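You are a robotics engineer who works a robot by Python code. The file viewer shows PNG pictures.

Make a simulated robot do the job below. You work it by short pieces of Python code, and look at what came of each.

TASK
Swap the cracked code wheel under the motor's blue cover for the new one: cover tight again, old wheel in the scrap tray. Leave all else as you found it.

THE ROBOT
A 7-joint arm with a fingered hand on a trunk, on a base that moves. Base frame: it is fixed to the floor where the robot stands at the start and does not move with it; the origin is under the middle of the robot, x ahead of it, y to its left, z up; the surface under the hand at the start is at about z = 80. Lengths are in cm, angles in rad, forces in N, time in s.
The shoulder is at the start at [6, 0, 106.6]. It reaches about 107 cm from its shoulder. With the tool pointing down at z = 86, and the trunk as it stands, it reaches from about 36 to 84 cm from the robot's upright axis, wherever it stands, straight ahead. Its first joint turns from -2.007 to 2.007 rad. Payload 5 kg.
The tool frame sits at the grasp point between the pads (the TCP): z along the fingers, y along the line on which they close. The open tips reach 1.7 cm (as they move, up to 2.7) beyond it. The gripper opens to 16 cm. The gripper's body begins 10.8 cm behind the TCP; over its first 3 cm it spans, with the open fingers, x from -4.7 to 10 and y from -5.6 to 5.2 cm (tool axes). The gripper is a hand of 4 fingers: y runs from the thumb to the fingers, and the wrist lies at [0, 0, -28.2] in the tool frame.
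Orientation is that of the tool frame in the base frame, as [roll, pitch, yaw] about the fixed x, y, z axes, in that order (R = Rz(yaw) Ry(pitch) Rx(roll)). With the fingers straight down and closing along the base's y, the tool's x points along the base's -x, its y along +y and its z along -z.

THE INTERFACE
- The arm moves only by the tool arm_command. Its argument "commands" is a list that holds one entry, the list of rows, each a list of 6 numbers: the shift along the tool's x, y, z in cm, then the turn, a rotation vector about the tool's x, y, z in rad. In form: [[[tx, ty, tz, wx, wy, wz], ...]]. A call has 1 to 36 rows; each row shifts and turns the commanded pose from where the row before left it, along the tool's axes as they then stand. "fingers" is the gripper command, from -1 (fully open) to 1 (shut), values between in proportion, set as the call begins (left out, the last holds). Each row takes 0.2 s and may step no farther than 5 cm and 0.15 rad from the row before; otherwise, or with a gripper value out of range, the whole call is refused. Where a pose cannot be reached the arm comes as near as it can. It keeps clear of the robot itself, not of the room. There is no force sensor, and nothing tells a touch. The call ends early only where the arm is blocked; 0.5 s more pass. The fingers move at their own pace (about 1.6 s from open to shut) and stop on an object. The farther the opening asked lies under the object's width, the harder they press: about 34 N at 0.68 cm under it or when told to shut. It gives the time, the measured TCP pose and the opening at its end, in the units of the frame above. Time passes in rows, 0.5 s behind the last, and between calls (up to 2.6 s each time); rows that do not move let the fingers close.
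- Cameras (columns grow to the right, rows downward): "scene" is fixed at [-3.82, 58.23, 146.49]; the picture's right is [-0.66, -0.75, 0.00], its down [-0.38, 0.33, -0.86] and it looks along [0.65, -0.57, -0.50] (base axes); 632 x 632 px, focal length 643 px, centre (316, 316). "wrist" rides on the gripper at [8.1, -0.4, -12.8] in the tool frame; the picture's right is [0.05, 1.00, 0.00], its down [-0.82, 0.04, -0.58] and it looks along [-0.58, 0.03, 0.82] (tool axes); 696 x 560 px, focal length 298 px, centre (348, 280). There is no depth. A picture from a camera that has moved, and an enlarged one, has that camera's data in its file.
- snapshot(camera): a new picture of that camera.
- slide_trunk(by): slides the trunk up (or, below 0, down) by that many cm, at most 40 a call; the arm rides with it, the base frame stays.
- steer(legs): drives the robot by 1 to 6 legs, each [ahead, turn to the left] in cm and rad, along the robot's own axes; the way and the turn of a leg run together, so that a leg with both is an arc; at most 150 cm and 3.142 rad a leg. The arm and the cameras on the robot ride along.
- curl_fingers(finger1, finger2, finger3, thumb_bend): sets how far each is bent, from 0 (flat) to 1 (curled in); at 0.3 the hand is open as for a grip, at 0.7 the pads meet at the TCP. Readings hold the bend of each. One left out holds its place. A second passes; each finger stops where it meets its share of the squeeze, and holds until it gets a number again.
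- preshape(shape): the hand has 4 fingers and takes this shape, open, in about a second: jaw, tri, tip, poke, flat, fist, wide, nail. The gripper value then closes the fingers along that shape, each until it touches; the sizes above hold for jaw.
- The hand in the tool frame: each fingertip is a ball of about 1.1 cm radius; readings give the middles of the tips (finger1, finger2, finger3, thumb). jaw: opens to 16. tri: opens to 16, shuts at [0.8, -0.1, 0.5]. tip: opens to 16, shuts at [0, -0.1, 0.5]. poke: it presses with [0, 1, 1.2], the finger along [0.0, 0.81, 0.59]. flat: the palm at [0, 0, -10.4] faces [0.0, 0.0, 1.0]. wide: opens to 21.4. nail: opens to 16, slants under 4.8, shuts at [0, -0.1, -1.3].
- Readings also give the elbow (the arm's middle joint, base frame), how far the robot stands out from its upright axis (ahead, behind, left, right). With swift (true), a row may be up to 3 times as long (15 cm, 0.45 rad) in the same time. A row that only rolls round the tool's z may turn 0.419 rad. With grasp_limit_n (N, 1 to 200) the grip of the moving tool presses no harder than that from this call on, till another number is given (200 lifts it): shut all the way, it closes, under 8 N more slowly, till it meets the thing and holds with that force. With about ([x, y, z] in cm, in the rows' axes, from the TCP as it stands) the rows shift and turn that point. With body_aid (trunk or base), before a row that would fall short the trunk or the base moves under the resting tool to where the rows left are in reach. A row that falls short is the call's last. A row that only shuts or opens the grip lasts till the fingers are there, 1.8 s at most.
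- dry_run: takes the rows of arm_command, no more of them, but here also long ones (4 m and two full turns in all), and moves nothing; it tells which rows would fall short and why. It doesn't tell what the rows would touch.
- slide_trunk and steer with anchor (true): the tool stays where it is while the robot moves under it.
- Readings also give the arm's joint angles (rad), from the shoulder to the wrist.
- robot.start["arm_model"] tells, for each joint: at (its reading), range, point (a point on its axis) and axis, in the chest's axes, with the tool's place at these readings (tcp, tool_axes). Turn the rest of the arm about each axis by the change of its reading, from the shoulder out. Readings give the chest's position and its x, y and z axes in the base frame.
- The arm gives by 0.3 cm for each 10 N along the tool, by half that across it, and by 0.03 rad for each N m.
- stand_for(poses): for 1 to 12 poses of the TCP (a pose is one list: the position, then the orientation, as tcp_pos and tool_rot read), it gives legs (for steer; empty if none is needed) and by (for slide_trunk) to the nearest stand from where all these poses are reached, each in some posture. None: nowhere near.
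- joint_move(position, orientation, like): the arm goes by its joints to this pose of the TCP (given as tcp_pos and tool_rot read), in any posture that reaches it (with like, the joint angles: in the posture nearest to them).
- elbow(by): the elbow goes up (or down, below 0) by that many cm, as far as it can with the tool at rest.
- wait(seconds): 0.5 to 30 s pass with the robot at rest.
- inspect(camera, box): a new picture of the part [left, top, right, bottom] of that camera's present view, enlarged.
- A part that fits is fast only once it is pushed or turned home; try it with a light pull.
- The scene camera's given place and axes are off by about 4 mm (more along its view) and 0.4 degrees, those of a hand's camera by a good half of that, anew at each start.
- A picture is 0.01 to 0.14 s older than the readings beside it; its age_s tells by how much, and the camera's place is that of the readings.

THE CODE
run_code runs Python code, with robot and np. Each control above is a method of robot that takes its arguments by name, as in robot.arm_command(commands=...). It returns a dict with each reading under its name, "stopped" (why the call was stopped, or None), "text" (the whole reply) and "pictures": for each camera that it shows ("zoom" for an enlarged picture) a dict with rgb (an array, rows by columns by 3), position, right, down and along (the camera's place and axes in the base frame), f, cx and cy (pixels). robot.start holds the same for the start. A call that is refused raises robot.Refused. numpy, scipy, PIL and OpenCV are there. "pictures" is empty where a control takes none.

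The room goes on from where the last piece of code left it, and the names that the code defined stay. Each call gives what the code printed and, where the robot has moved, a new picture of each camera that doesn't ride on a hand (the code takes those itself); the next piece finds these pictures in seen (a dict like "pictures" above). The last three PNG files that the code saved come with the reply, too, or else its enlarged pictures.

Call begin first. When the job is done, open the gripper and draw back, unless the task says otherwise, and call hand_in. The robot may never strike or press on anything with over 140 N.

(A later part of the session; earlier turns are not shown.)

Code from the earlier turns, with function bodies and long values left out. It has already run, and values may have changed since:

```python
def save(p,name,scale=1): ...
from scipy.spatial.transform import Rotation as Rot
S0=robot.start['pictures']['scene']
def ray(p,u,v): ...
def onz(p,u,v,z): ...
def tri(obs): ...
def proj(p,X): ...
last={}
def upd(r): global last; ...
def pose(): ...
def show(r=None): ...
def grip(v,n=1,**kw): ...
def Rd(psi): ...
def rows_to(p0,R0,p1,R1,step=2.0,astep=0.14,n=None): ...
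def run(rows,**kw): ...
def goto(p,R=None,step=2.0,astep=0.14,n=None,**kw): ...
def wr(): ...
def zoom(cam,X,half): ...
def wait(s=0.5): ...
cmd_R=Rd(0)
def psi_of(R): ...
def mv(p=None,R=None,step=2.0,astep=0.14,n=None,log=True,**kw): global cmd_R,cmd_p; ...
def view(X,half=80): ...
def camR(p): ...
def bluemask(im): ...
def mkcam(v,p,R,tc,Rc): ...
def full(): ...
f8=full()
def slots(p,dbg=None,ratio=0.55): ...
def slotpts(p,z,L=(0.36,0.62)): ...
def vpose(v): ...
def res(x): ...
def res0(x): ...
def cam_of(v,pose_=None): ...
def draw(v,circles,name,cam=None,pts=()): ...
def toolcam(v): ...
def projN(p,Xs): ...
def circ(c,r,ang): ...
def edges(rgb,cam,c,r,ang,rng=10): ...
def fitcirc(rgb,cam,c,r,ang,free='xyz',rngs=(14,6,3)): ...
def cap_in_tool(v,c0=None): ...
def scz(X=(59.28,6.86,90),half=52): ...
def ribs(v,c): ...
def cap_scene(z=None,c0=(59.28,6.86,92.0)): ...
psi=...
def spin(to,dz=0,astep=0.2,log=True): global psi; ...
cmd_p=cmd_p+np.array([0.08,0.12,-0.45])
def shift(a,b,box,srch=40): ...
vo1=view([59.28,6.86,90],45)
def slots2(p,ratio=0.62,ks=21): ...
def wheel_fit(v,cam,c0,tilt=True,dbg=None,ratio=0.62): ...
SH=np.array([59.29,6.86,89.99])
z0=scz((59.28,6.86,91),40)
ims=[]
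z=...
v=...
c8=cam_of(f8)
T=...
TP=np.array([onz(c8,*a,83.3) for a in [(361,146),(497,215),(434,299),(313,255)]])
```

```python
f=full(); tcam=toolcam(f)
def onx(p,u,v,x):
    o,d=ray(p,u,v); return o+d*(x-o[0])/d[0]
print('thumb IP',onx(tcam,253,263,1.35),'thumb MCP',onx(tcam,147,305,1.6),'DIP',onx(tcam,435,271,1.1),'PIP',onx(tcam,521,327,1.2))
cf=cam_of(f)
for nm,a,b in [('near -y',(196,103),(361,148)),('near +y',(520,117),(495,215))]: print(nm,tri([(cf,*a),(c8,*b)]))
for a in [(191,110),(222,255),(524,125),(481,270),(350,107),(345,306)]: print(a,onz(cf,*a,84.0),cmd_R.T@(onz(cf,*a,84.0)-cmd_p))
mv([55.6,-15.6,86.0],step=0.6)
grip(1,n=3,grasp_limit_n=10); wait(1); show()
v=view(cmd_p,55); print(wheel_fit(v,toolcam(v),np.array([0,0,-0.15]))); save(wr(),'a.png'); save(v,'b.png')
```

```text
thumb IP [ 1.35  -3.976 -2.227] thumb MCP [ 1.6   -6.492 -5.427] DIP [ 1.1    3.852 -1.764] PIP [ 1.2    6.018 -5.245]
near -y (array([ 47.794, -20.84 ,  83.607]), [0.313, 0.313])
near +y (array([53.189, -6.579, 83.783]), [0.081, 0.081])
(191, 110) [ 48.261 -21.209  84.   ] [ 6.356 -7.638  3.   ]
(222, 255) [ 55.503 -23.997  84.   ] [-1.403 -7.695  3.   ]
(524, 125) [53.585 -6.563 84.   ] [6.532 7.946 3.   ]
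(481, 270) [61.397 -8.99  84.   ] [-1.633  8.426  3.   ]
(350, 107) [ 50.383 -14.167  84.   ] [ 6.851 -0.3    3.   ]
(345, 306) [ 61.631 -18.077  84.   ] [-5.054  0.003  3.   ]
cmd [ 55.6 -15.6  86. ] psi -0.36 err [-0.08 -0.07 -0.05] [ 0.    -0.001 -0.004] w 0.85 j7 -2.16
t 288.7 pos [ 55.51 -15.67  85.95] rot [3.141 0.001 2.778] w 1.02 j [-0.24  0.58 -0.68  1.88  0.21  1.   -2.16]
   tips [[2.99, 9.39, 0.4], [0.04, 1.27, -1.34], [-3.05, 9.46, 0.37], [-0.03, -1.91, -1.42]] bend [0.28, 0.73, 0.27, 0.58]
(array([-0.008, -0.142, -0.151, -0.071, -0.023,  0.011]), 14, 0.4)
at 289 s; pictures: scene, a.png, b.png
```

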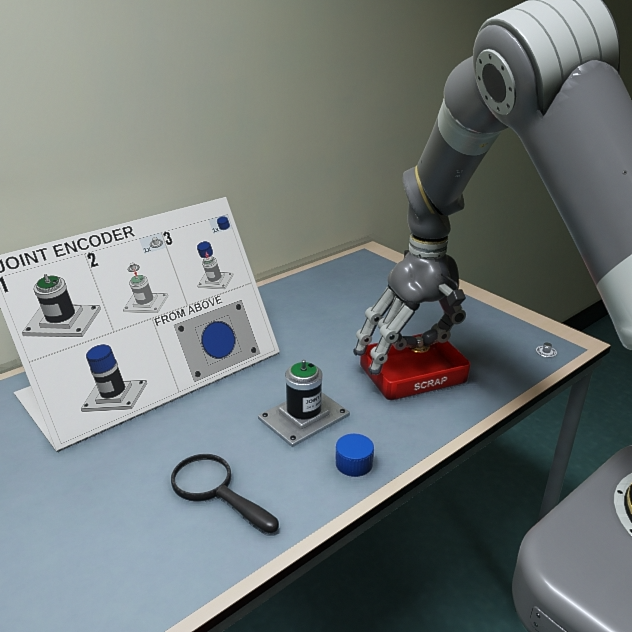

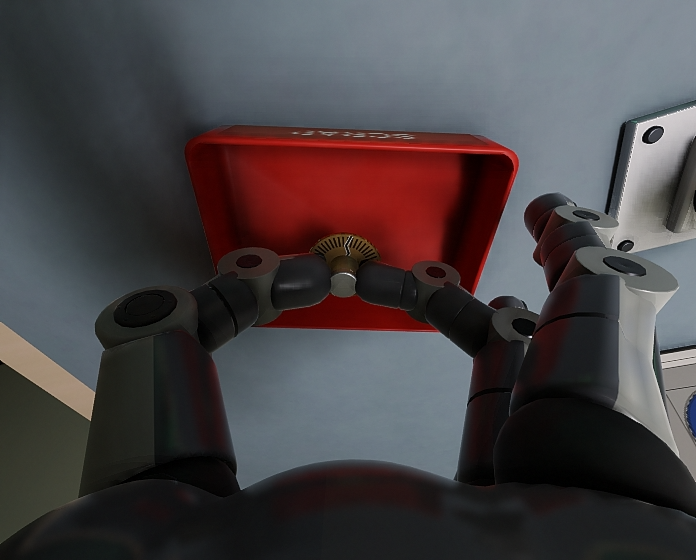

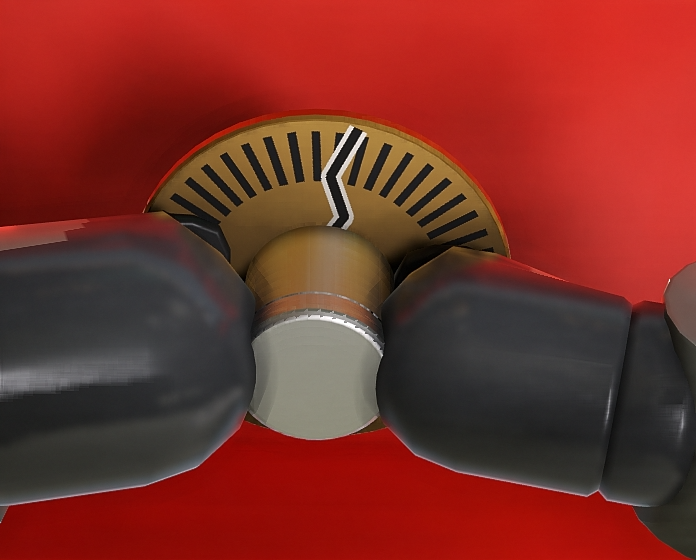

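```python
mv([55.6,-15.6,85.5],step=0.5)
upd(robot.curl_fingers(finger1=0.0,finger3=0.0)); wait(); show()
v=view(cmd_p,55); 
try: print(wheel_fit(v,toolcam(v),np.array([0,0,-0.15])))
except Exception as e: print(e)
save(wr(),'a.png'); save(zoom('scene',[57,-14,84],90),'b.png')
```

```text
cmd [ 55.6 -15.6  85.5] psi -0.36 err [-0.09  0.   -0.08] [ 0.    -0.001 -0.004] w 1.02 j7 -2.16
t 290.7 pos [ 55.52 -15.61  85.41] rot [3.141 0.001 2.778] w 11.88 j [-0.23  0.58 -0.67  1.88  0.22  0.98 -2.16]
   tips [[2.99, 11.16, -0.56], [-0.06, 1.37, -1.29], [-3.0, 11.23, -0.59], [-0.03, -1.91, -1.42]] bend [0.14, 0.73, 0.13, 0.58]
(array([-0.004, -0.13 , -0.161, -0.071, -0.021,  0.016]), 14, 0.41)
at 291 s; pictures: scene, a.png, b.png
```

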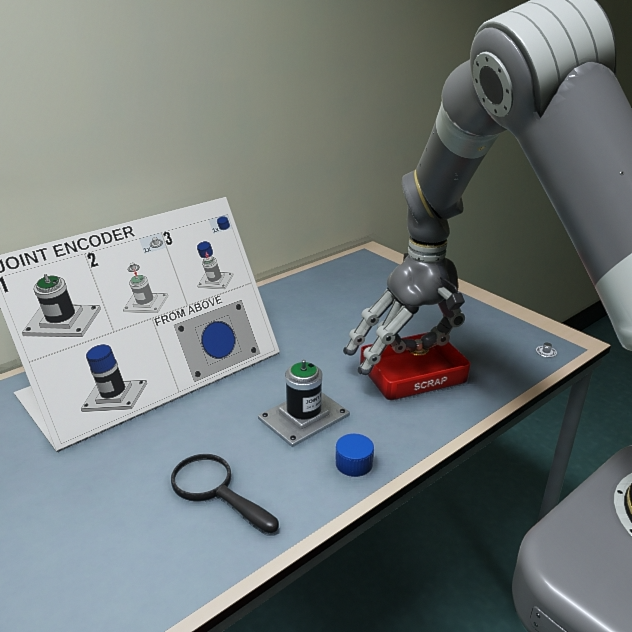

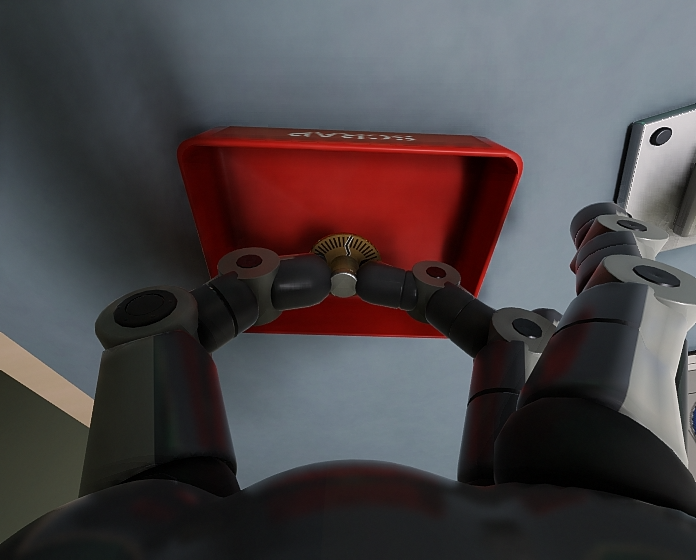

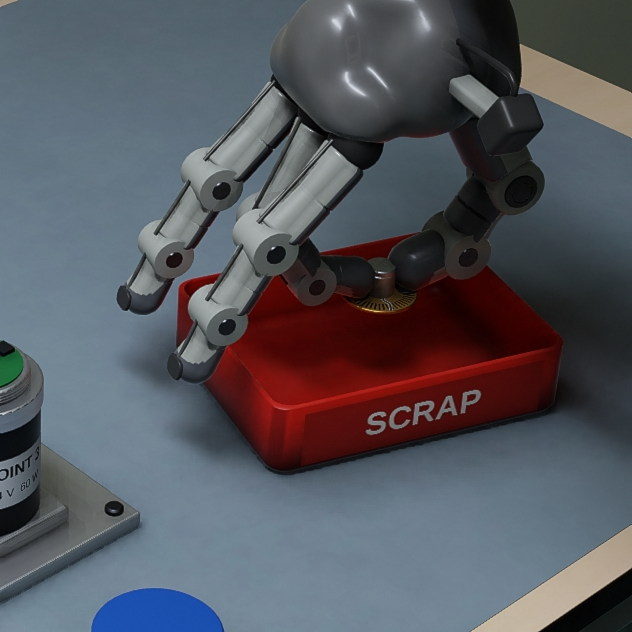

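```python
upd(robot.curl_fingers(finger1=0.0,finger3=0.0)); wait(1); show()
if last['bend'][0]<0.06:
    tr0=zoom('scene',[57,-14,84],90)
    mv([55.65,-15.45,83],step=0.6); mv([55.65,-15.45,81.4],step=0.4); wait()
    z=zoom('scene',[57,-14,84],90); print(shift(tr0,z,(340,380,560,460)))
    save(wr(),'a.png'); save(z,'b.png'); show()
```

```text
t 292.6 pos [ 55.52 -15.61  85.41] rot [3.141 0.001 2.778] w 12.96 j [-0.23  0.58 -0.67  1.88  0.22  0.98 -2.16]
   tips [[3.06, 12.16, -1.25], [-0.06, 1.37, -1.29], [-2.99, 12.38, -1.38], [-0.03, -1.91, -1.42]] bend [0.04, 0.73, 0.02, 0.58]
cmd [ 55.65 -15.45  83.  ] psi -0.36 err [-0.07  0.03 -0.15] [ 0.    -0.001 -0.004] w 12.96 j7 -2.17
cmd [ 55.65 -15.45  81.4 ] psi -0.36 err [-0.03  0.12 -0.01] [ 0.001  0.001 -0.004] w 12.96 j7 -2.18
[0.   0.07 0.95]
t 295.6 pos [ 55.6  -15.34  81.43] rot [3.141 0.001 2.778] w 12.96 j [-0.2   0.65 -0.64  1.89  0.31  0.9  -2.18]
   tips [[3.06, 12.16, -1.25], [-0.06, 1.37, -1.29], [-2.99, 12.38, -1.38], [-0.03, -1.91, -1.42]] bend [0.04, 0.73, 0.02, 0.58]
at 296 s; pictures: scene, a.png, b.png
```

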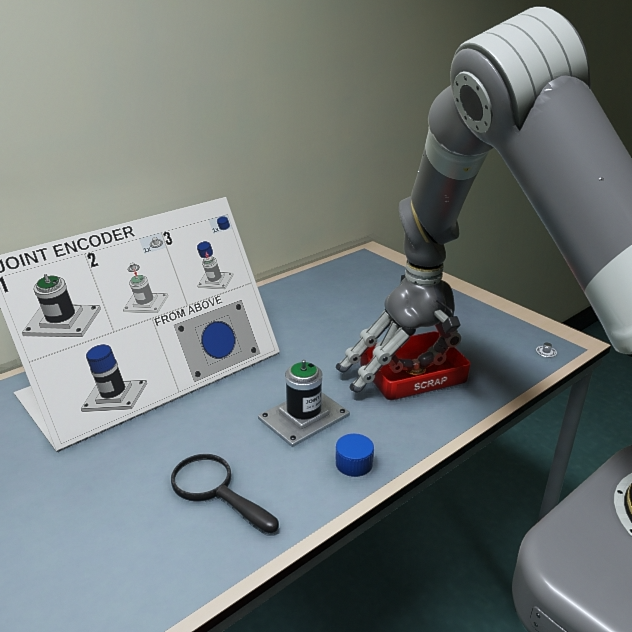

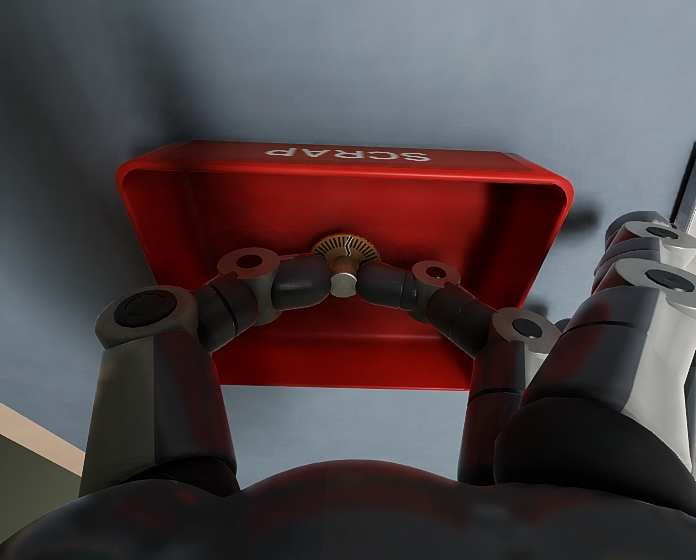

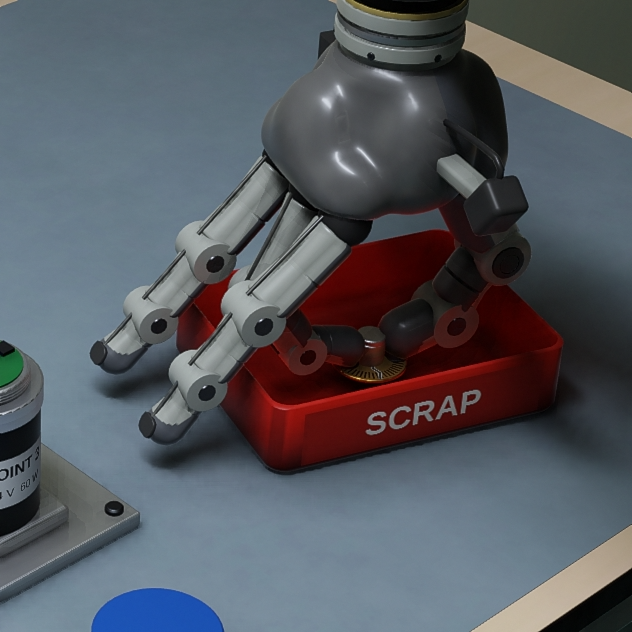

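```python
print(last['shape'])
mv([55.65,-15.45,80.75],step=0.3); wait()
grip(0.68); wait(); show()
save(wr(),'a.png')
z=zoom('scene',[57,-14,84],90); print(shift(tr0,z,(340,380,560,460))); save(z,'b.png')
```

```text
fingers
cmd [ 55.65 -15.45  80.75] psi -0.36 err [-0.05 -0.09 -0.1 ] [ 0.    -0.001 -0.004] w 12.96 j7 -2.18
t 298.9 pos [ 55.59 -15.53  80.67] rot [3.141 0.001 2.778] w 2.55 j [-0.2   0.66 -0.62  1.9   0.32  0.88 -2.18]
   tips [[3.02, 12.47, -1.43], [-0.05, 2.27, -1.21], [-2.98, 12.49, -1.57], [-0.05, -2.44, -1.38]] bend [0.01, 0.69, 0.01, 0.54]
[-0.    0.05  0.95]
at 299 s; pictures: scene, a.png, b.png
```

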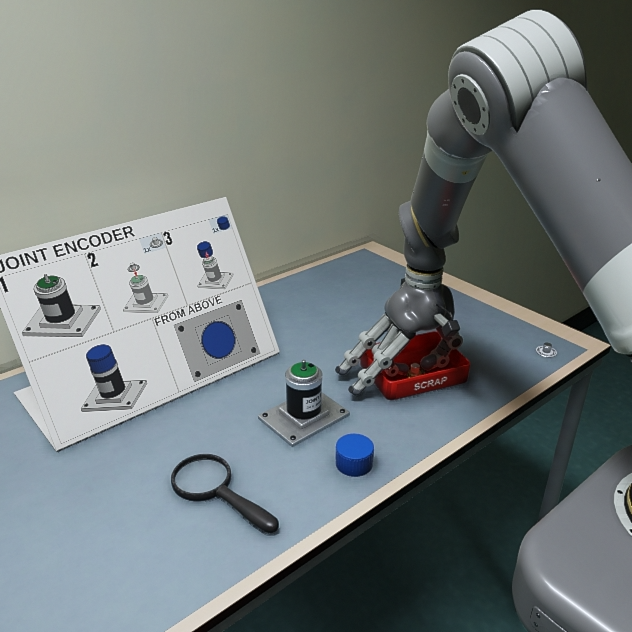

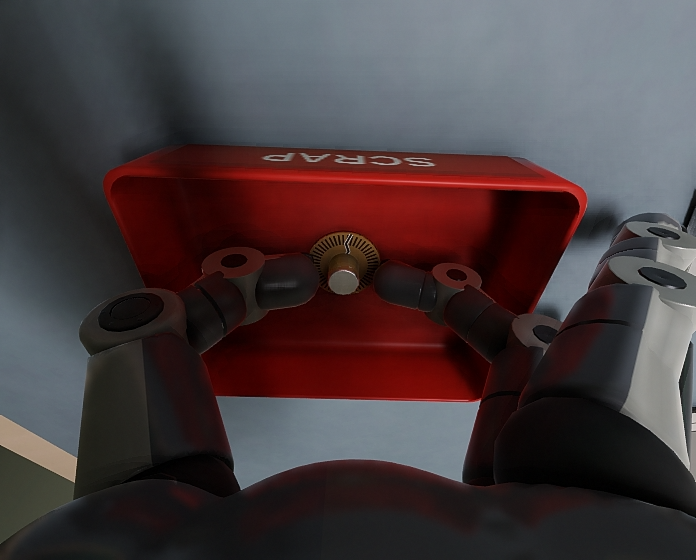

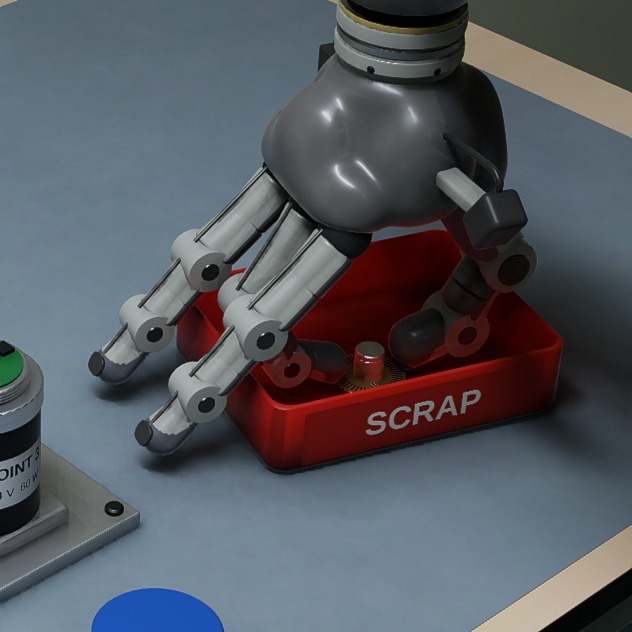

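```python
mv([55.65,-15.45,83],step=0.5); mv([55.65,-15.45,90],step=1.2); print(last['shape'])
save(zoom('scene',[57,-14,84],90),'a.png')
spin(-0.68,astep=0.1)
mv([44.66,-40.24,90],step=2)
for val in [0.85,0.9,0.95,1.0]:
    grip(0.68); grip(val); wait(1.5); print(val,last['gripper_width'],last['fingertips'],last['bend'])
grip(0.68); wait(1.5); show()
```

```text
cmd [ 55.65 -15.45  83.  ] psi -0.36 err [-0.17 -0.07  0.09] [ 0.    -0.004 -0.006] w 2.55 j7 -2.16
cmd [ 55.65 -15.45  90.  ] psi -0.36 err [-0.13 -0.07  0.08] [-0.001 -0.003 -0.006] w 2.55 j7 -2.14
nail
cmd [ 55.65 -15.45  90.  ] psi -0.68 err [-0.1  -0.02  0.05] [-0.001 -0.002 -0.004] w 2.55 j7 -1.87
cmd [ 44.66 -40.24  90.  ] psi -0.68 err [-0.13  0.06 -0.04] [ 0.003 -0.002 -0.002] w 2.55 j7 -2.41
0.85 1.12 [[2.98, 12.42, -1.45], [-0.03, 1.54, -1.21], [-3.02, 12.51, -1.52], [-0.01, -1.83, -1.37]] [0.02, 0.72, 0.02, 0.58]
0.9 0.9 [[2.99, 12.48, -1.49], [0.02, 1.55, -1.21], [-2.99, 12.44, -1.55], [-0.02, -1.68, -1.4]] [0.01, 0.73, 0.02, 0.59]
0.95 0.34 [[3.06, 12.48, -1.53], [-0.02, 1.14, -1.28], [-3.06, 12.24, -1.3], [-0.02, -1.54, -1.4]] [0.02, 0.74, 0.02, 0.85]
1.0 0.0 [[2.96, 9.67, 0.41], [0.04, 0.59, -1.19], [-2.98, 9.44, 0.39], [0.0, -1.19, -1.44]] [0.26, 0.76, 0.27, 0.86]
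t 323.9 pos [ 44.56 -40.18  89.96] rot [3.14 0.   2.46] w 2.45 j [ 0.22  0.63 -0.78  1.73  0.19  1.18 -2.41]
   tips [[2.94, 12.42, -1.48], [0.03, 2.33, -1.1], [-3.08, 12.48, -1.55], [0.02, -2.6, -1.49]] bend [0.02, 0.69, 0.01, 0.54]
at 324 s; pictures: scene, a.png
```

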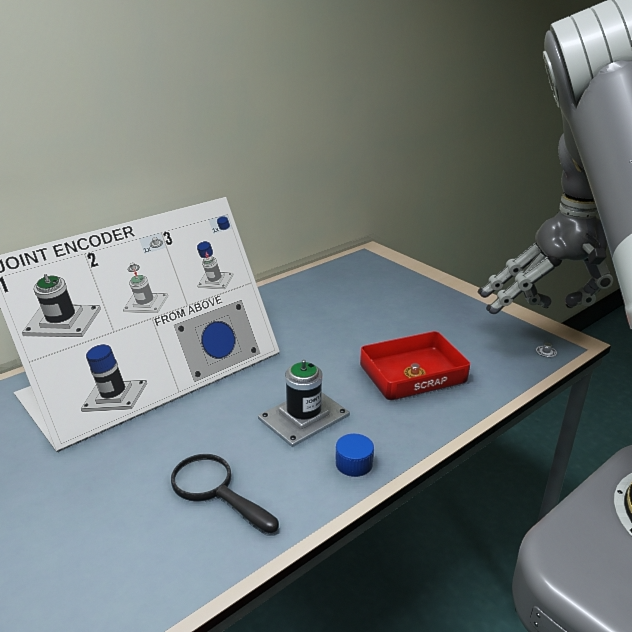

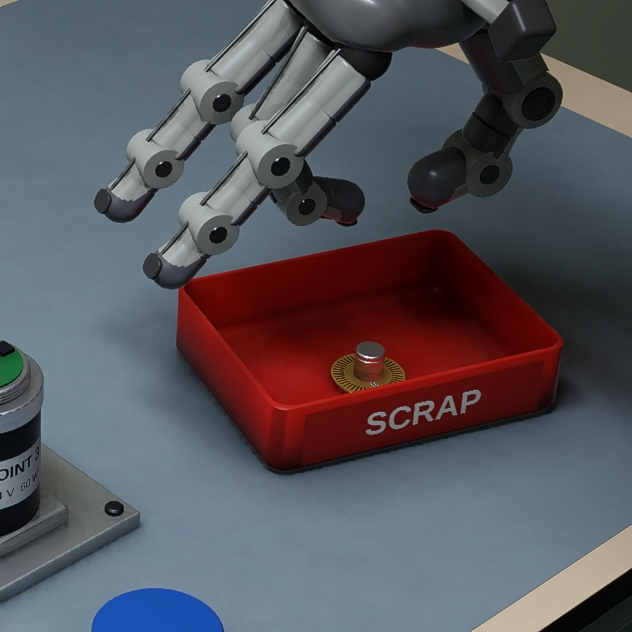

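```python
WN=np.array([44.66,-40.24,80.15])
def wtool(zg,half=55,X=None,tilt=True):
    v=view(cmd_p+cmd_R@np.array([0,0,zg]) if X is None else X,half)
    w=wheel_fit(v,toolcam(v),np.array([0,-0.1,zg]),tilt); return w,v
mv([44.72,-40.24,83],step=1); wait(); w,v=wtool(2.85); print(w)
tgt=np.array([0.0,-0.14])
d=np.r_[w[0][:2]-tgt,0]; mv(cmd_p+cmd_R@d-[0,0,w[0][2]-0.7],step=0.4); wait(); w,v=wtool(0.7); print(w)
grip(0.75); wait(); w,v=wtool(0.7); print(w); show()
save(v,'a.png'); save(zoom('scene',WN+[0,0,1],36),'b.png')
```

```text
cmd [ 44.72 -40.24  83.  ] psi -0.68 err [-0.25  0.08 -0.18] [ 0.001 -0.001 -0.002] w 2.45 j7 -2.43
(array([-0.131,  0.015,  2.662,  0.002,  0.002, -0.001]), 35, 0.22)
cmd [ 44.919 -40.202  81.038] psi -0.68 err [-0.06 -0.08 -0.15] [ 0.001 -0.001 -0.002] w 2.45 j7 -2.43
(array([ 0.08 , -0.045,  0.666,  0.002,  0.002,  0.002]), 36, 0.25)
(array([ 0.079, -0.046,  0.672,  0.001,  0.001,  0.   ]), 24, 0.16)
t 329.6 pos [ 44.84 -40.27  80.91] rot [3.14 0.   2.46] w 2.02 j [ 0.29  0.76 -0.69  1.76  0.36  1.   -2.43]
   tips [[2.97, 12.53, -1.45], [-0.01, 2.12, -1.2], [-2.95, 12.53, -1.54], [0.02, -2.33, -1.39]] bend [0.01, 0.7, 0.01, 0.56]
at 330 s; pictures: scene, a.png, b.png
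```

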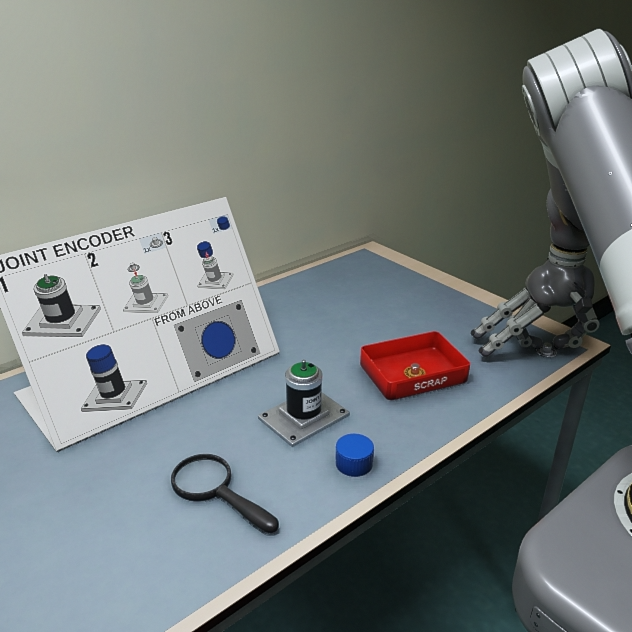

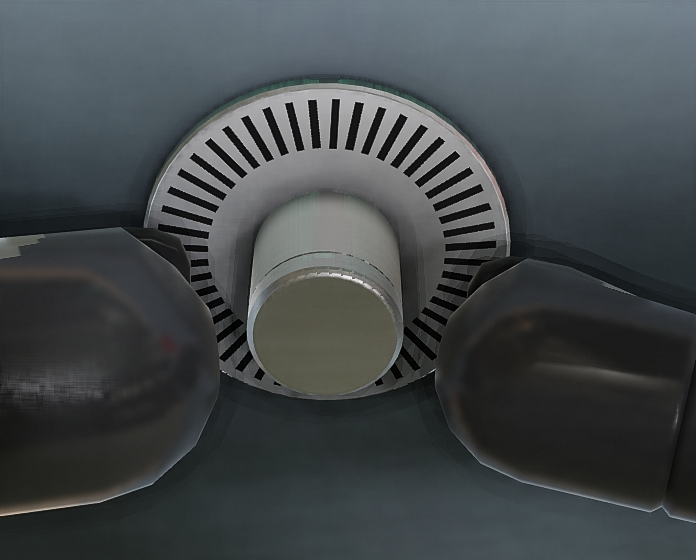

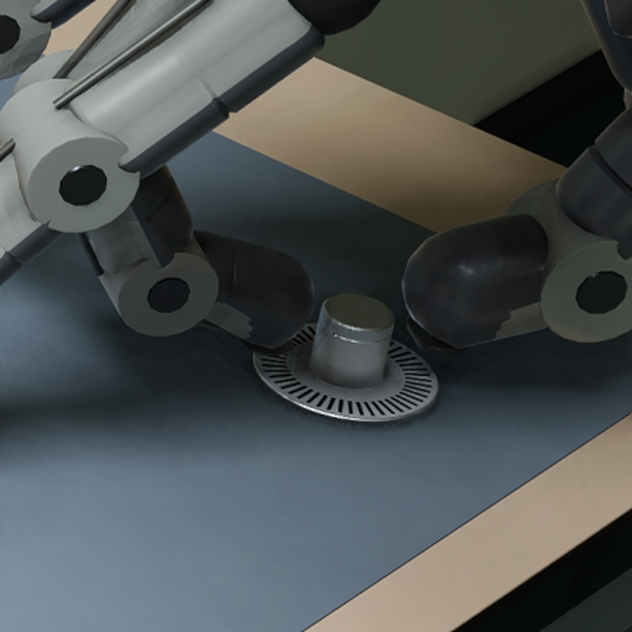

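```python
tgt=np.array([0.01,-0.12])
for zt in [0.3,0.05,-0.12]:
    d=np.r_[(w[0][:2]-tgt)*0.7,0]; mv(cmd_p+cmd_R@d-[0,0,w[0][2]-zt],n=2); wait(); w,v=wtool(zt); print(w)
save(v,'a.png'); save(zoom('scene',WN+[0,0,1],36),'b.png')
```

```text
cmd [ 44.914 -40.131  80.666] psi -0.68 err [-0.25 -0.03 -0.25] [ 0.001 -0.001 -0.002] w 2.02 j7 -2.43
(array([ 0.005, -0.159,  0.283,  0.003,  0.003,  0.006]), 21, 0.19)
cmd [ 44.9   -40.154  80.434] psi -0.68 err [-0.21  0.08 -0.17] [ 0.001 -0.001 -0.002] w 2.02 j7 -2.43
(array([ 0.01 , -0.148,  0.113,  0.001,  0.001,  0.003]), 20, 0.16)
cmd [ 44.888 -40.169  80.201] psi -0.68 err [-0.16 -0.1  -0.07] [ 0.001 -0.001 -0.002] w 2.05 j7 -2.43
(array([ 0.023, -0.138, -0.133,  0.002,  0.002,  0.004]), 19, 0.17)
at 333 s; pictures: scene, a.png, b.png
```

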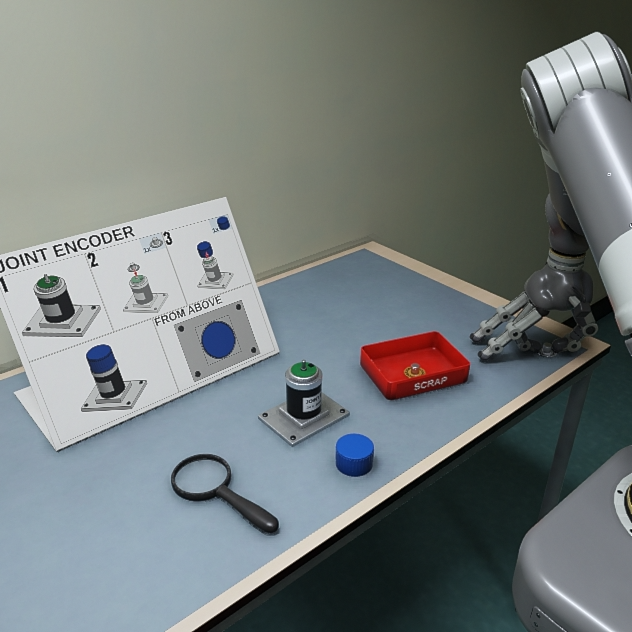

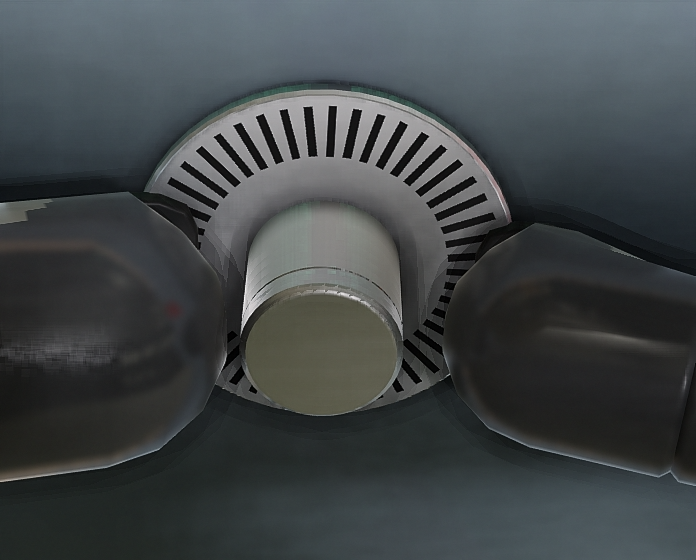

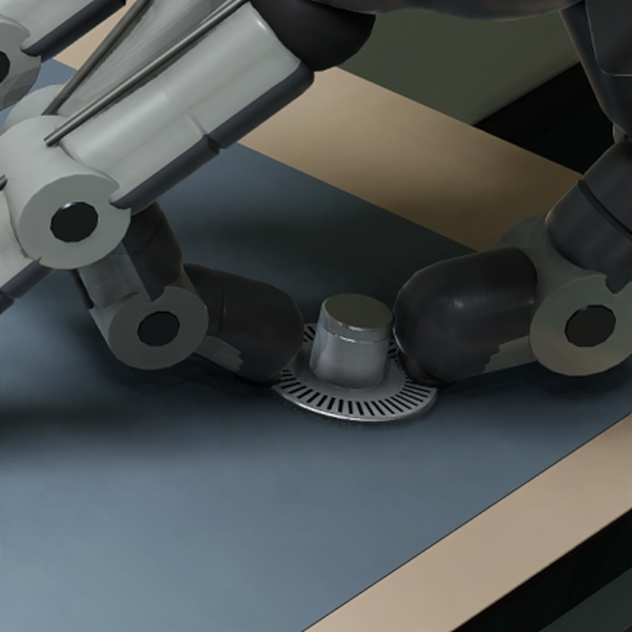

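```python
grip(0.94,grasp_limit_n=15); wait(1); show(); w,v=wtool(-0.13); print(w)
mv(cmd_p+[0,0,0.8],step=0.3); wait(); w,v=wtool(-0.13); print(w); show()
save(v,'a.png'); save(zoom('scene',WN+[0,0,1],36),'b.png')
```

```text
t 335.5 pos [ 45.04 -39.93  80.42] rot [3.114 0.005 2.46 ] w 0.99 j [ 0.31  0.76 -0.67  1.76  0.38  1.   -2.45]
   tips [[3.04, 10.76, -0.14], [-0.02, 1.51, -1.17], [-2.95, 10.61, -0.24], [0.06, -1.84, -1.5]] bend [0.16, 0.73, 0.17, 0.58]
(array([ 0.061, -0.091, -0.178,  0.001,  0.039,  0.004]), 16, 0.17)
cmd [ 44.888 -40.169  81.001] psi -0.68 err [-0.01  0.05  0.07] [ 0.009 -0.011  0.   ] w 0.99 j7 -2.44
(array([ 0.062, -0.093, -0.183,  0.002,  0.043,  0.002]), 16, 0.15)
t 337.1 pos [ 44.9  -40.1   81.11] rot [3.126 0.003 2.462] w 0.99 j [ 0.3   0.76 -0.68  1.76  0.36  1.   -2.44]
   tips [[3.02, 9.98, 0.23], [-0.02, 1.51, -1.17], [-3.04, 9.8, 0.28], [0.06, -1.84, -1.5]] bend [0.23, 0.73, 0.24, 0.58]
at 337 s; pictures: scene, a.png, b.png
```

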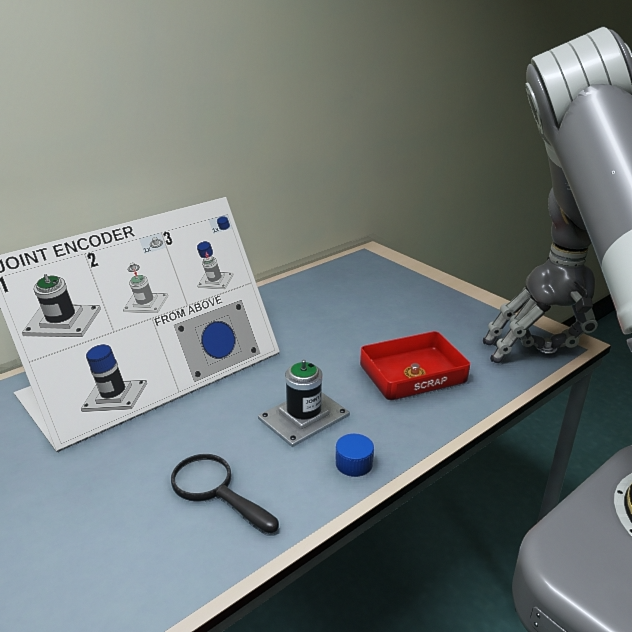

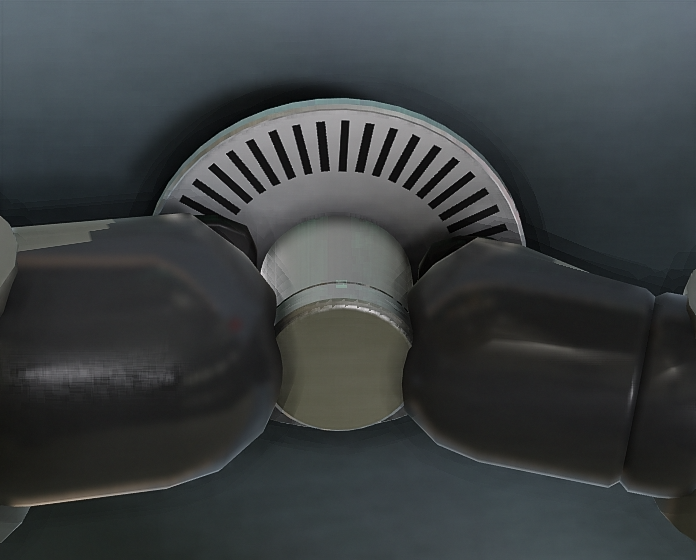

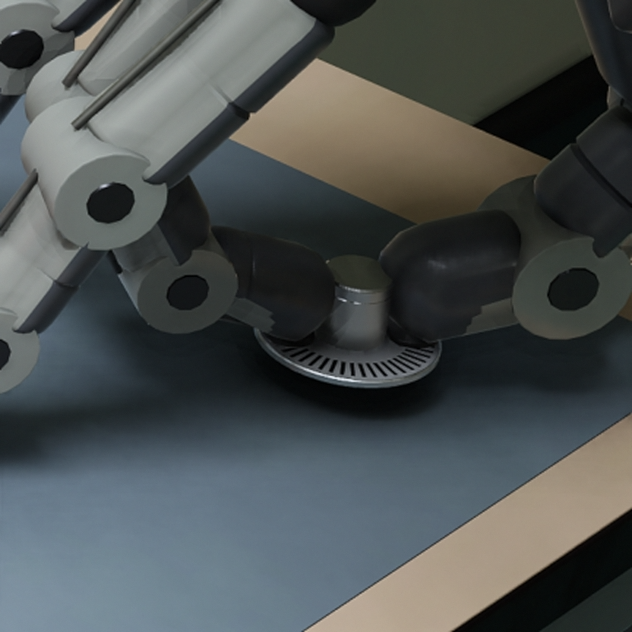

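```python
mv(cmd_p+[0,0,2],step=0.6); mv([44.9,-40.1,96],step=1.5); mv([59.3,6.87,96],step=2); wait(); w,v=wtool(-0.18); print(w); show()
vb=view([59.29,6.86,90],50); save(vb,'a.png')
# PCB circle from the earlier view with the seated wheel
cam=cam_of(vo1); ang=np.linspace(np.pi-1.0,np.pi+1.0,60)
print('pcb old',fitcirc(vo1['rgb'],cam,[59.29,6.859,89.35],1.96,ang,free='zr',rngs=(6,4,3)))
```

```text
cmd [ 44.888 -40.169  83.001] psi -0.68 err [-0.17  0.09 -0.28] [ 0.001 -0.002 -0.001] w 0.99 j7 -2.43
cmd [ 44.9 -40.1  96. ] psi -0.68 err [-0.01 -0.11 -0.19] [-0.001 -0.003 -0.001] w 0.99 j7 -2.40
cmd [59.3   6.87 96.  ] psi -0.68 err [ 0.08 -0.14 -0.06] [-0.002 -0.002 -0.001] w 1.0 j7 -1.41
(array([ 0.055, -0.097, -0.186, -0.002,  0.045,  0.004]), 16, 0.16)
t 346.7 pos [59.37  6.7  95.93] rot [3.14  0.001 2.461] w 1.0 j [-0.72  0.49 -0.77  1.73  0.03  1.26 -1.42]
   tips [[3.06, 9.44, 0.39], [-0.02, 1.51, -1.17], [-3.04, 9.51, 0.58], [0.06, -1.84, -1.5]] bend [0.28, 0.73, 0.27, 0.58]
pcb old (array([59.29 ,  6.859, 89.296,  1.994]), 0.24)
at 347 s; pictures: scene, a.png
```

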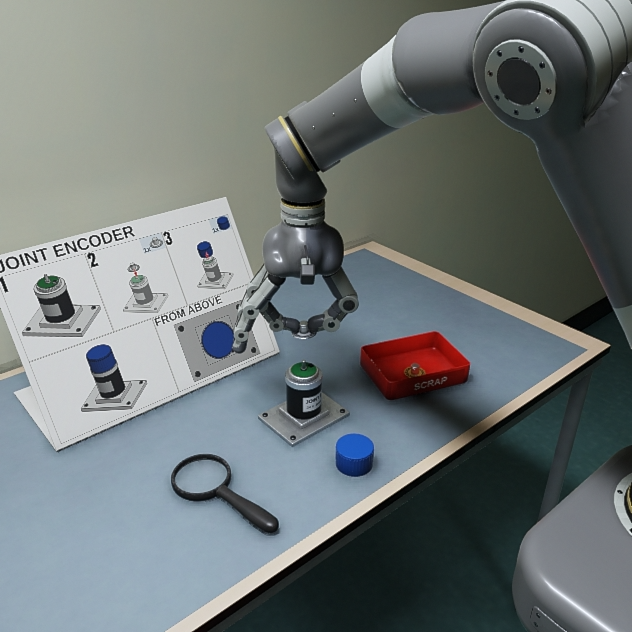

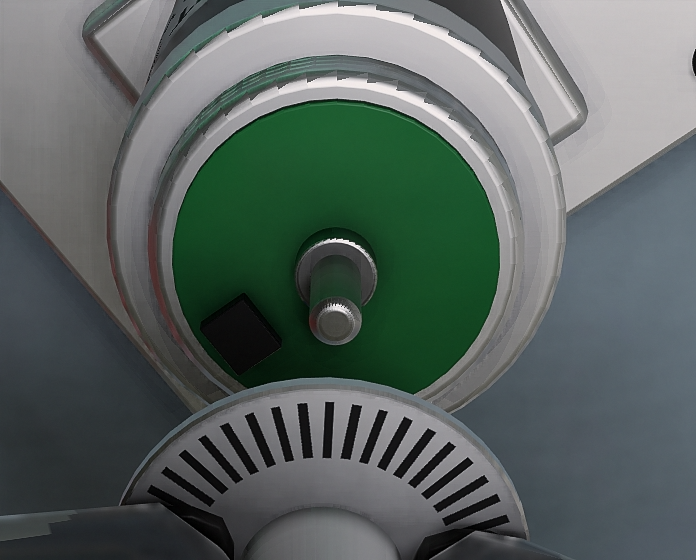

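```python
PCB=np.array([59.29,6.859,89.296]); RP=1.994
wt=w[0].copy()
Rlev=Rd(psi)@Rot.from_rotvec([-wt[4],-wt[5],0]).as_matrix()
def rel(name=None,half=62):
    "wheel disc-top centre relative to its seated place (world axes), and its tilt"
    v=view((cmd_p+PCB)/2+[0,0,0.0],half) if cmd_p[2]>93 else view(cmd_p-[0,0,0.6],half)
    p,R=vpose(v); R=Rot.from_matrix([R,cmd_R]).mean().as_matrix(); cam=cam_of(v,(p,R))
    az=np.arctan2(*(cam['position']-PCB)[[1,0]]); ang=np.linspace(az-1.35,az+1.35,90)
    c,q=fitcirc(v['rgb'],cam,PCB,RP,ang,rngs=(14,8,4,3))
    w=wheel_fit(v,toolcam(v),np.array([0.05,-0.1,-0.18]))
    pw=p+R@w[0][:3]; n=R@Rot.from_rotvec([w[0][4],w[0][5],0]).apply([0,0,-1.])
    d=pw-c[:3]-[0,0,89.985-PCB[2]]
    if name: draw(v,[(c[:3],RP),(c[:3]+[0,0,1.79],0.3)],name,cam)
    print('   rel',d,'normal',n[:2],'| pcb',c[:3],q,'| in tool',w[0][[0,1,2,4,5]],w[1:])
    return d,n
mv([59.3,6.87,96],Rlev,n=3); wait(); d,n=rel('a.png')
mv(cmd_p-[d[0],d[1],d[2]-3.0],step=0.6); wait(); d,n=rel('b.png'); save(scz((59.28,6.86,91.5),40),'c.png')
```

```text
cmd [59.3   6.87 96.  ] psi -0.68 err [ 0.09 -0.27 -0.15] [ 0.002 -0.001 -0.001] w 1.0 j7 -1.43
   rel [ 0.019 -0.223  6.166] normal [-0.003  0.001] | pcb [59.285  6.827 89.238] 0.23 | in tool [ 0.059 -0.098 -0.194  0.045  0.001] (16, 0.14)
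cmd [59.281  7.093 92.834] psi -0.68 err [ 0.1  -0.04 -0.21] [ 0.003  0.001 -0.001] w 1.0 j7 -1.44
   rel [-0.005  0.006  2.971] normal [ 0.    -0.001] | pcb [59.296  6.88  89.174] 0.23 | in tool [ 0.062 -0.097 -0.193  0.045  0.005] (16, 0.13)
at 350 s; pictures: scene, a.png, b.png, c.png
```

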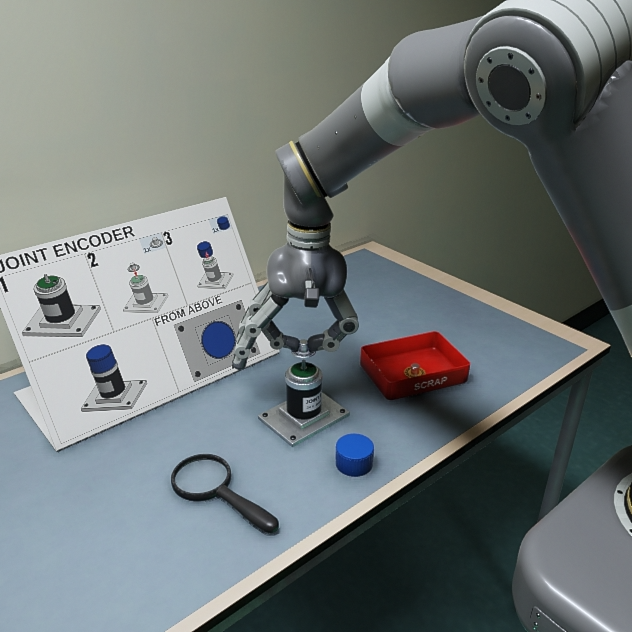

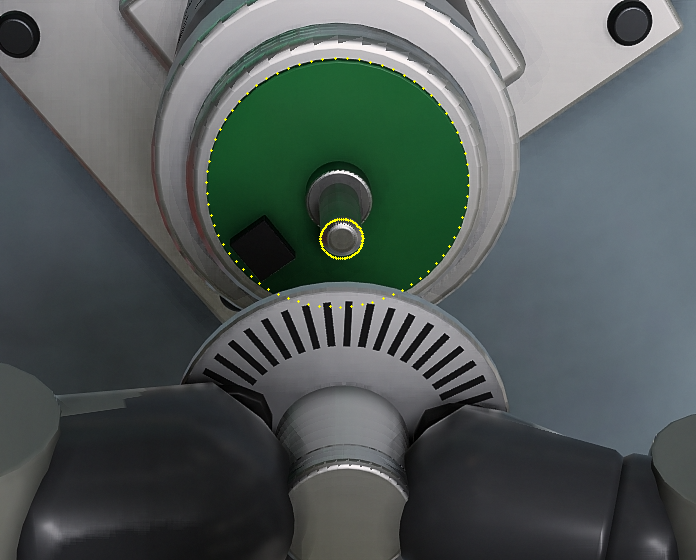

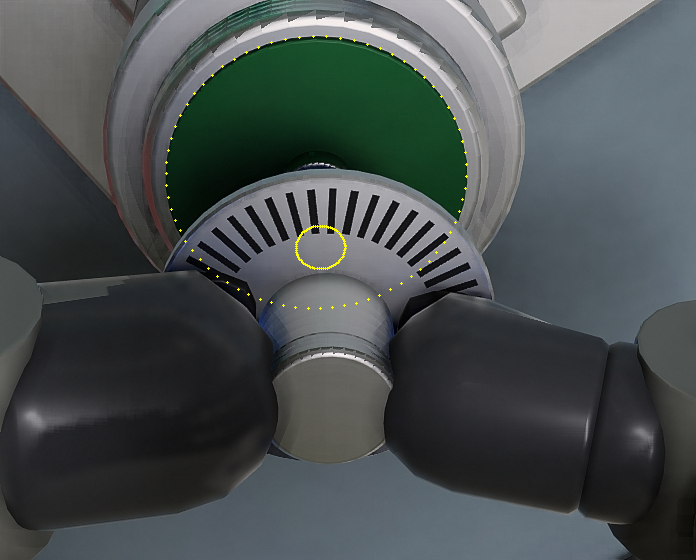

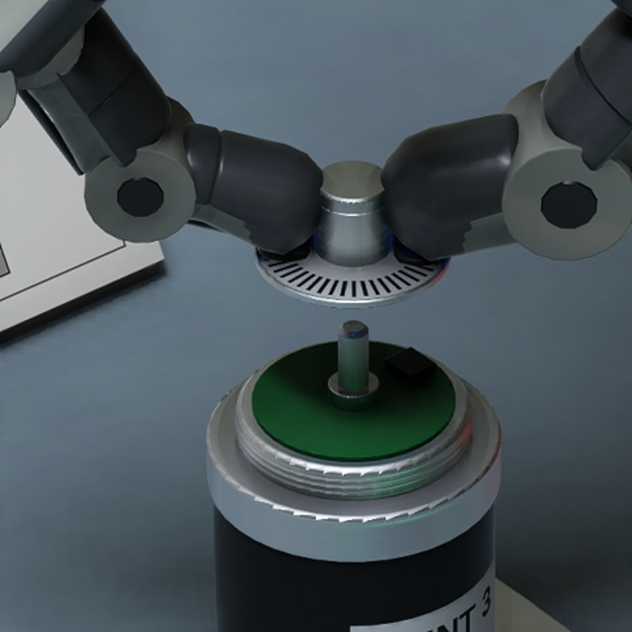

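```python
mv(cmd_p-[d[0],d[1],d[2]-1.9],step=0.3); wait(); d,n=rel()
mv(cmd_p-[d[0]*0.8,d[1]*0.8,d[2]-1.55],n=2); wait(); d,n=rel(); save(scz((59.28,6.86,91.5),40),'a.png')
if np.hypot(*d[:2])<0.05:
    for i in range(4):
        z_=d[2]; mv(cmd_p-[d[0]*0.5,d[1]*0.5,0.22],n=2); wait(); d,n=rel('b.png')
        if z_-d[2]<0.08: print('held up'); break
save(scz((59.28,6.86,91.5),40),'c.png')
```

```text
cmd [59.286  7.087 91.763] psi -0.68 err [ 0.18 -0.14 -0.08] [ 0.002 -0.001  0.001] w 1.0 j7 -1.44
   rel [0.037 0.034 1.932] normal [-0.005  0.003] | pcb [59.322  6.797 89.275] 0.24 | in tool [ 0.057 -0.098 -0.191  0.046 -0.002] (16, 0.15)
cmd [59.256  7.059 91.38 ] psi -0.68 err [ 0.13 -0.17 -0.02] [ 0.002 -0.001  0.001] w 1.0 j7 -1.45
   rel [-0.031 -0.015  1.553] normal [-0.005 -0.002] | pcb [59.304  6.854 89.341] 0.25 | in tool [ 0.061 -0.095 -0.193  0.042  0.001] (16, 0.15)
cmd [59.272  7.067 91.16 ] psi -0.68 err [ 0.14 -0.14 -0.11] [ 0.002 -0.001  0.001] w 1.0 j7 -1.45
   rel [-0.015  0.005  1.306] normal [-0.003 -0.001] | pcb [59.339  6.918 89.248] 0.24 | in tool [ 0.06  -0.096 -0.191  0.044  0.002] (16, 0.13)
cmd [59.279  7.064 90.94 ] psi -0.68 err [ 0.12 -0.06 -0.12] [ 0.002 -0.001  0.001] w 1.0 j7 -1.45
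   rel [0.004 0.019 1.062] normal [-0.005  0.002] | pcb [59.272  6.849 89.305] 0.25 | in tool [ 0.057 -0.098 -0.189  0.045 -0.001] (16, 0.15)
cmd [59.277  7.055 90.72 ] psi -0.68 err [ 0.16 -0.19 -0.02] [ 0.002 -0.001  0.001] w 1.0 j7 -1.45
   rel [0.006 0.021 0.886] normal [-0.003 -0.004] | pcb [59.32   6.838 89.287] 0.24 | in tool [ 0.063 -0.103 -0.182  0.041  0.004] (16, 0.14)
cmd [59.274  7.044 90.5  ] psi -0.68 err [ 0.09 -0.19 -0.08] [ 0.002 -0.001  0.001] w 0.98 j7 -1.45
   rel [-0.016 -0.005  0.613] normal [-0.014 -0.008] | pcb [59.31   6.841 89.327] 0.21 | in tool [ 0.054 -0.096 -0.174  0.032 -0.002] (16, 0.17)
at 358 s; pictures: scene, a.png, b.png, c.png
```

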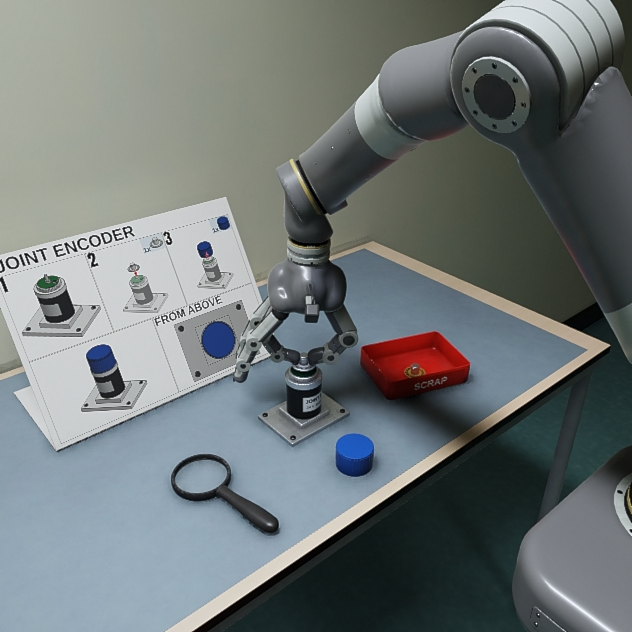

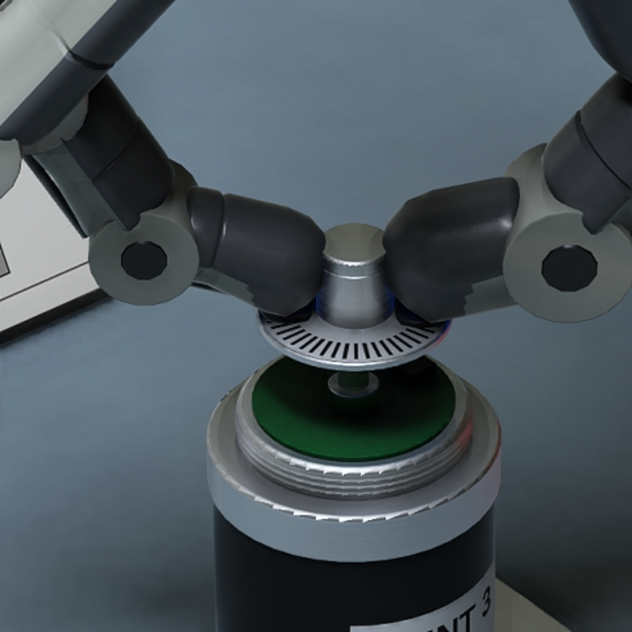

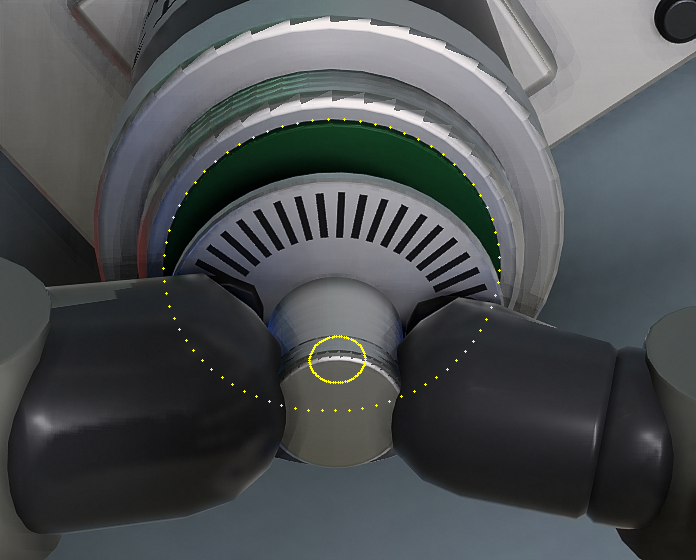

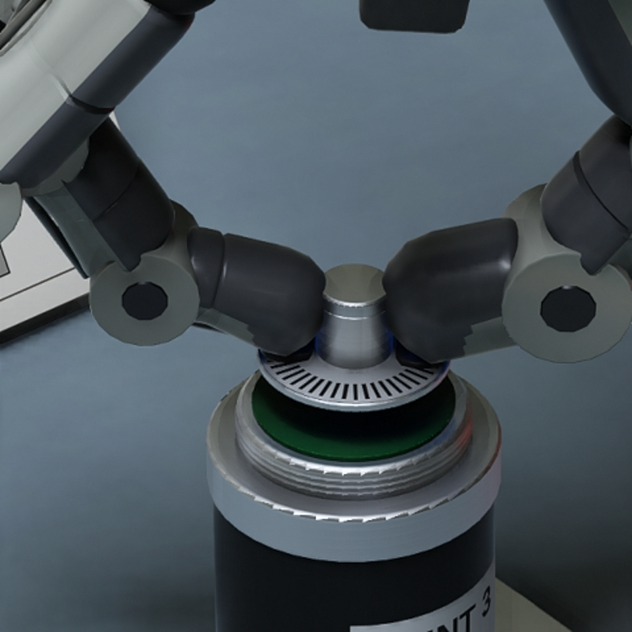

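```python
for i in range(5):
    mv(cmd_p-[0,0,0.18],n=2); wait(); d,n=rel('b.png')
save(scz((59.28,6.86,91.5),40),'c.png'); show()
```

```text
cmd [59.274  7.044 90.32 ] psi -0.68 err [ 0.12 -0.13 -0.12] [ 0.002 -0.001  0.001] w 0.98 j7 -1.45
   rel [-0.01   0.025  0.457] normal [-0.012 -0.01 ] | pcb [59.276  6.758 89.25 ] 0.24 | in tool [ 0.063 -0.095 -0.185  0.031  0.001] (16, 0.13)
cmd [59.274  7.044 90.14 ] psi -0.68 err [ 0.08 -0.24 -0.08] [ 0.002 -0.001  0.001] w 0.98 j7 -1.45
   rel [-0.003  0.027  0.281] normal [-0.01  -0.007] | pcb [59.287  6.736 89.265] 0.24 | in tool [ 0.059 -0.1   -0.179  0.035  0.   ] (16, 0.15)
cmd [59.274  7.044 89.96 ] psi -0.68 err [ 0.04 -0.14 -0.03] [ 0.002 -0.001  0.001] w 0.98 j7 -1.45
   rel [-0.01   0.033  0.137] normal [-0.01  -0.007] | pcb [59.232  6.809 89.239] 0.24 | in tool [ 0.061 -0.102 -0.182  0.034 -0.   ] (16, 0.14)
cmd [59.274  7.044 89.78 ] psi -0.68 err [ 0.11 -0.06 -0.  ] [ 0.002 -0.001  0.001] w 0.99 j7 -1.45
   rel [-0.008  0.03   0.022] normal [-0.013 -0.008] | pcb [59.307  6.891 89.253] 0.23 | in tool [ 0.058 -0.096 -0.205  0.032 -0.002] (16, 0.13)
cmd [59.274  7.044 89.6  ] psi -0.68 err [ 0.09 -0.09  0.16] [ 0.001 -0.    -0.001] w 1.06 j7 -1.45
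   rel [-0.012  0.004  0.021] normal [-0.003 -0.001] | pcb [59.294  6.896 89.271] 0.24 | in tool [ 0.062 -0.084 -0.246  0.043  0.002] (16, 0.16)
t 363.1 pos [59.36  6.95 89.75] rot [3.096 0.004 2.46 ] w 1.06 j [-0.69  0.55 -0.73  1.82  0.2   1.08 -1.45]
   tips [[3.06, 9.44, 0.39], [0.05, 1.52, -1.16], [-3.04, 9.51, 0.58], [0.02, -1.78, -1.52]] bend [0.28, 0.73, 0.27, 0.58]
at 363 s; pictures: scene, b.png, c.png
```

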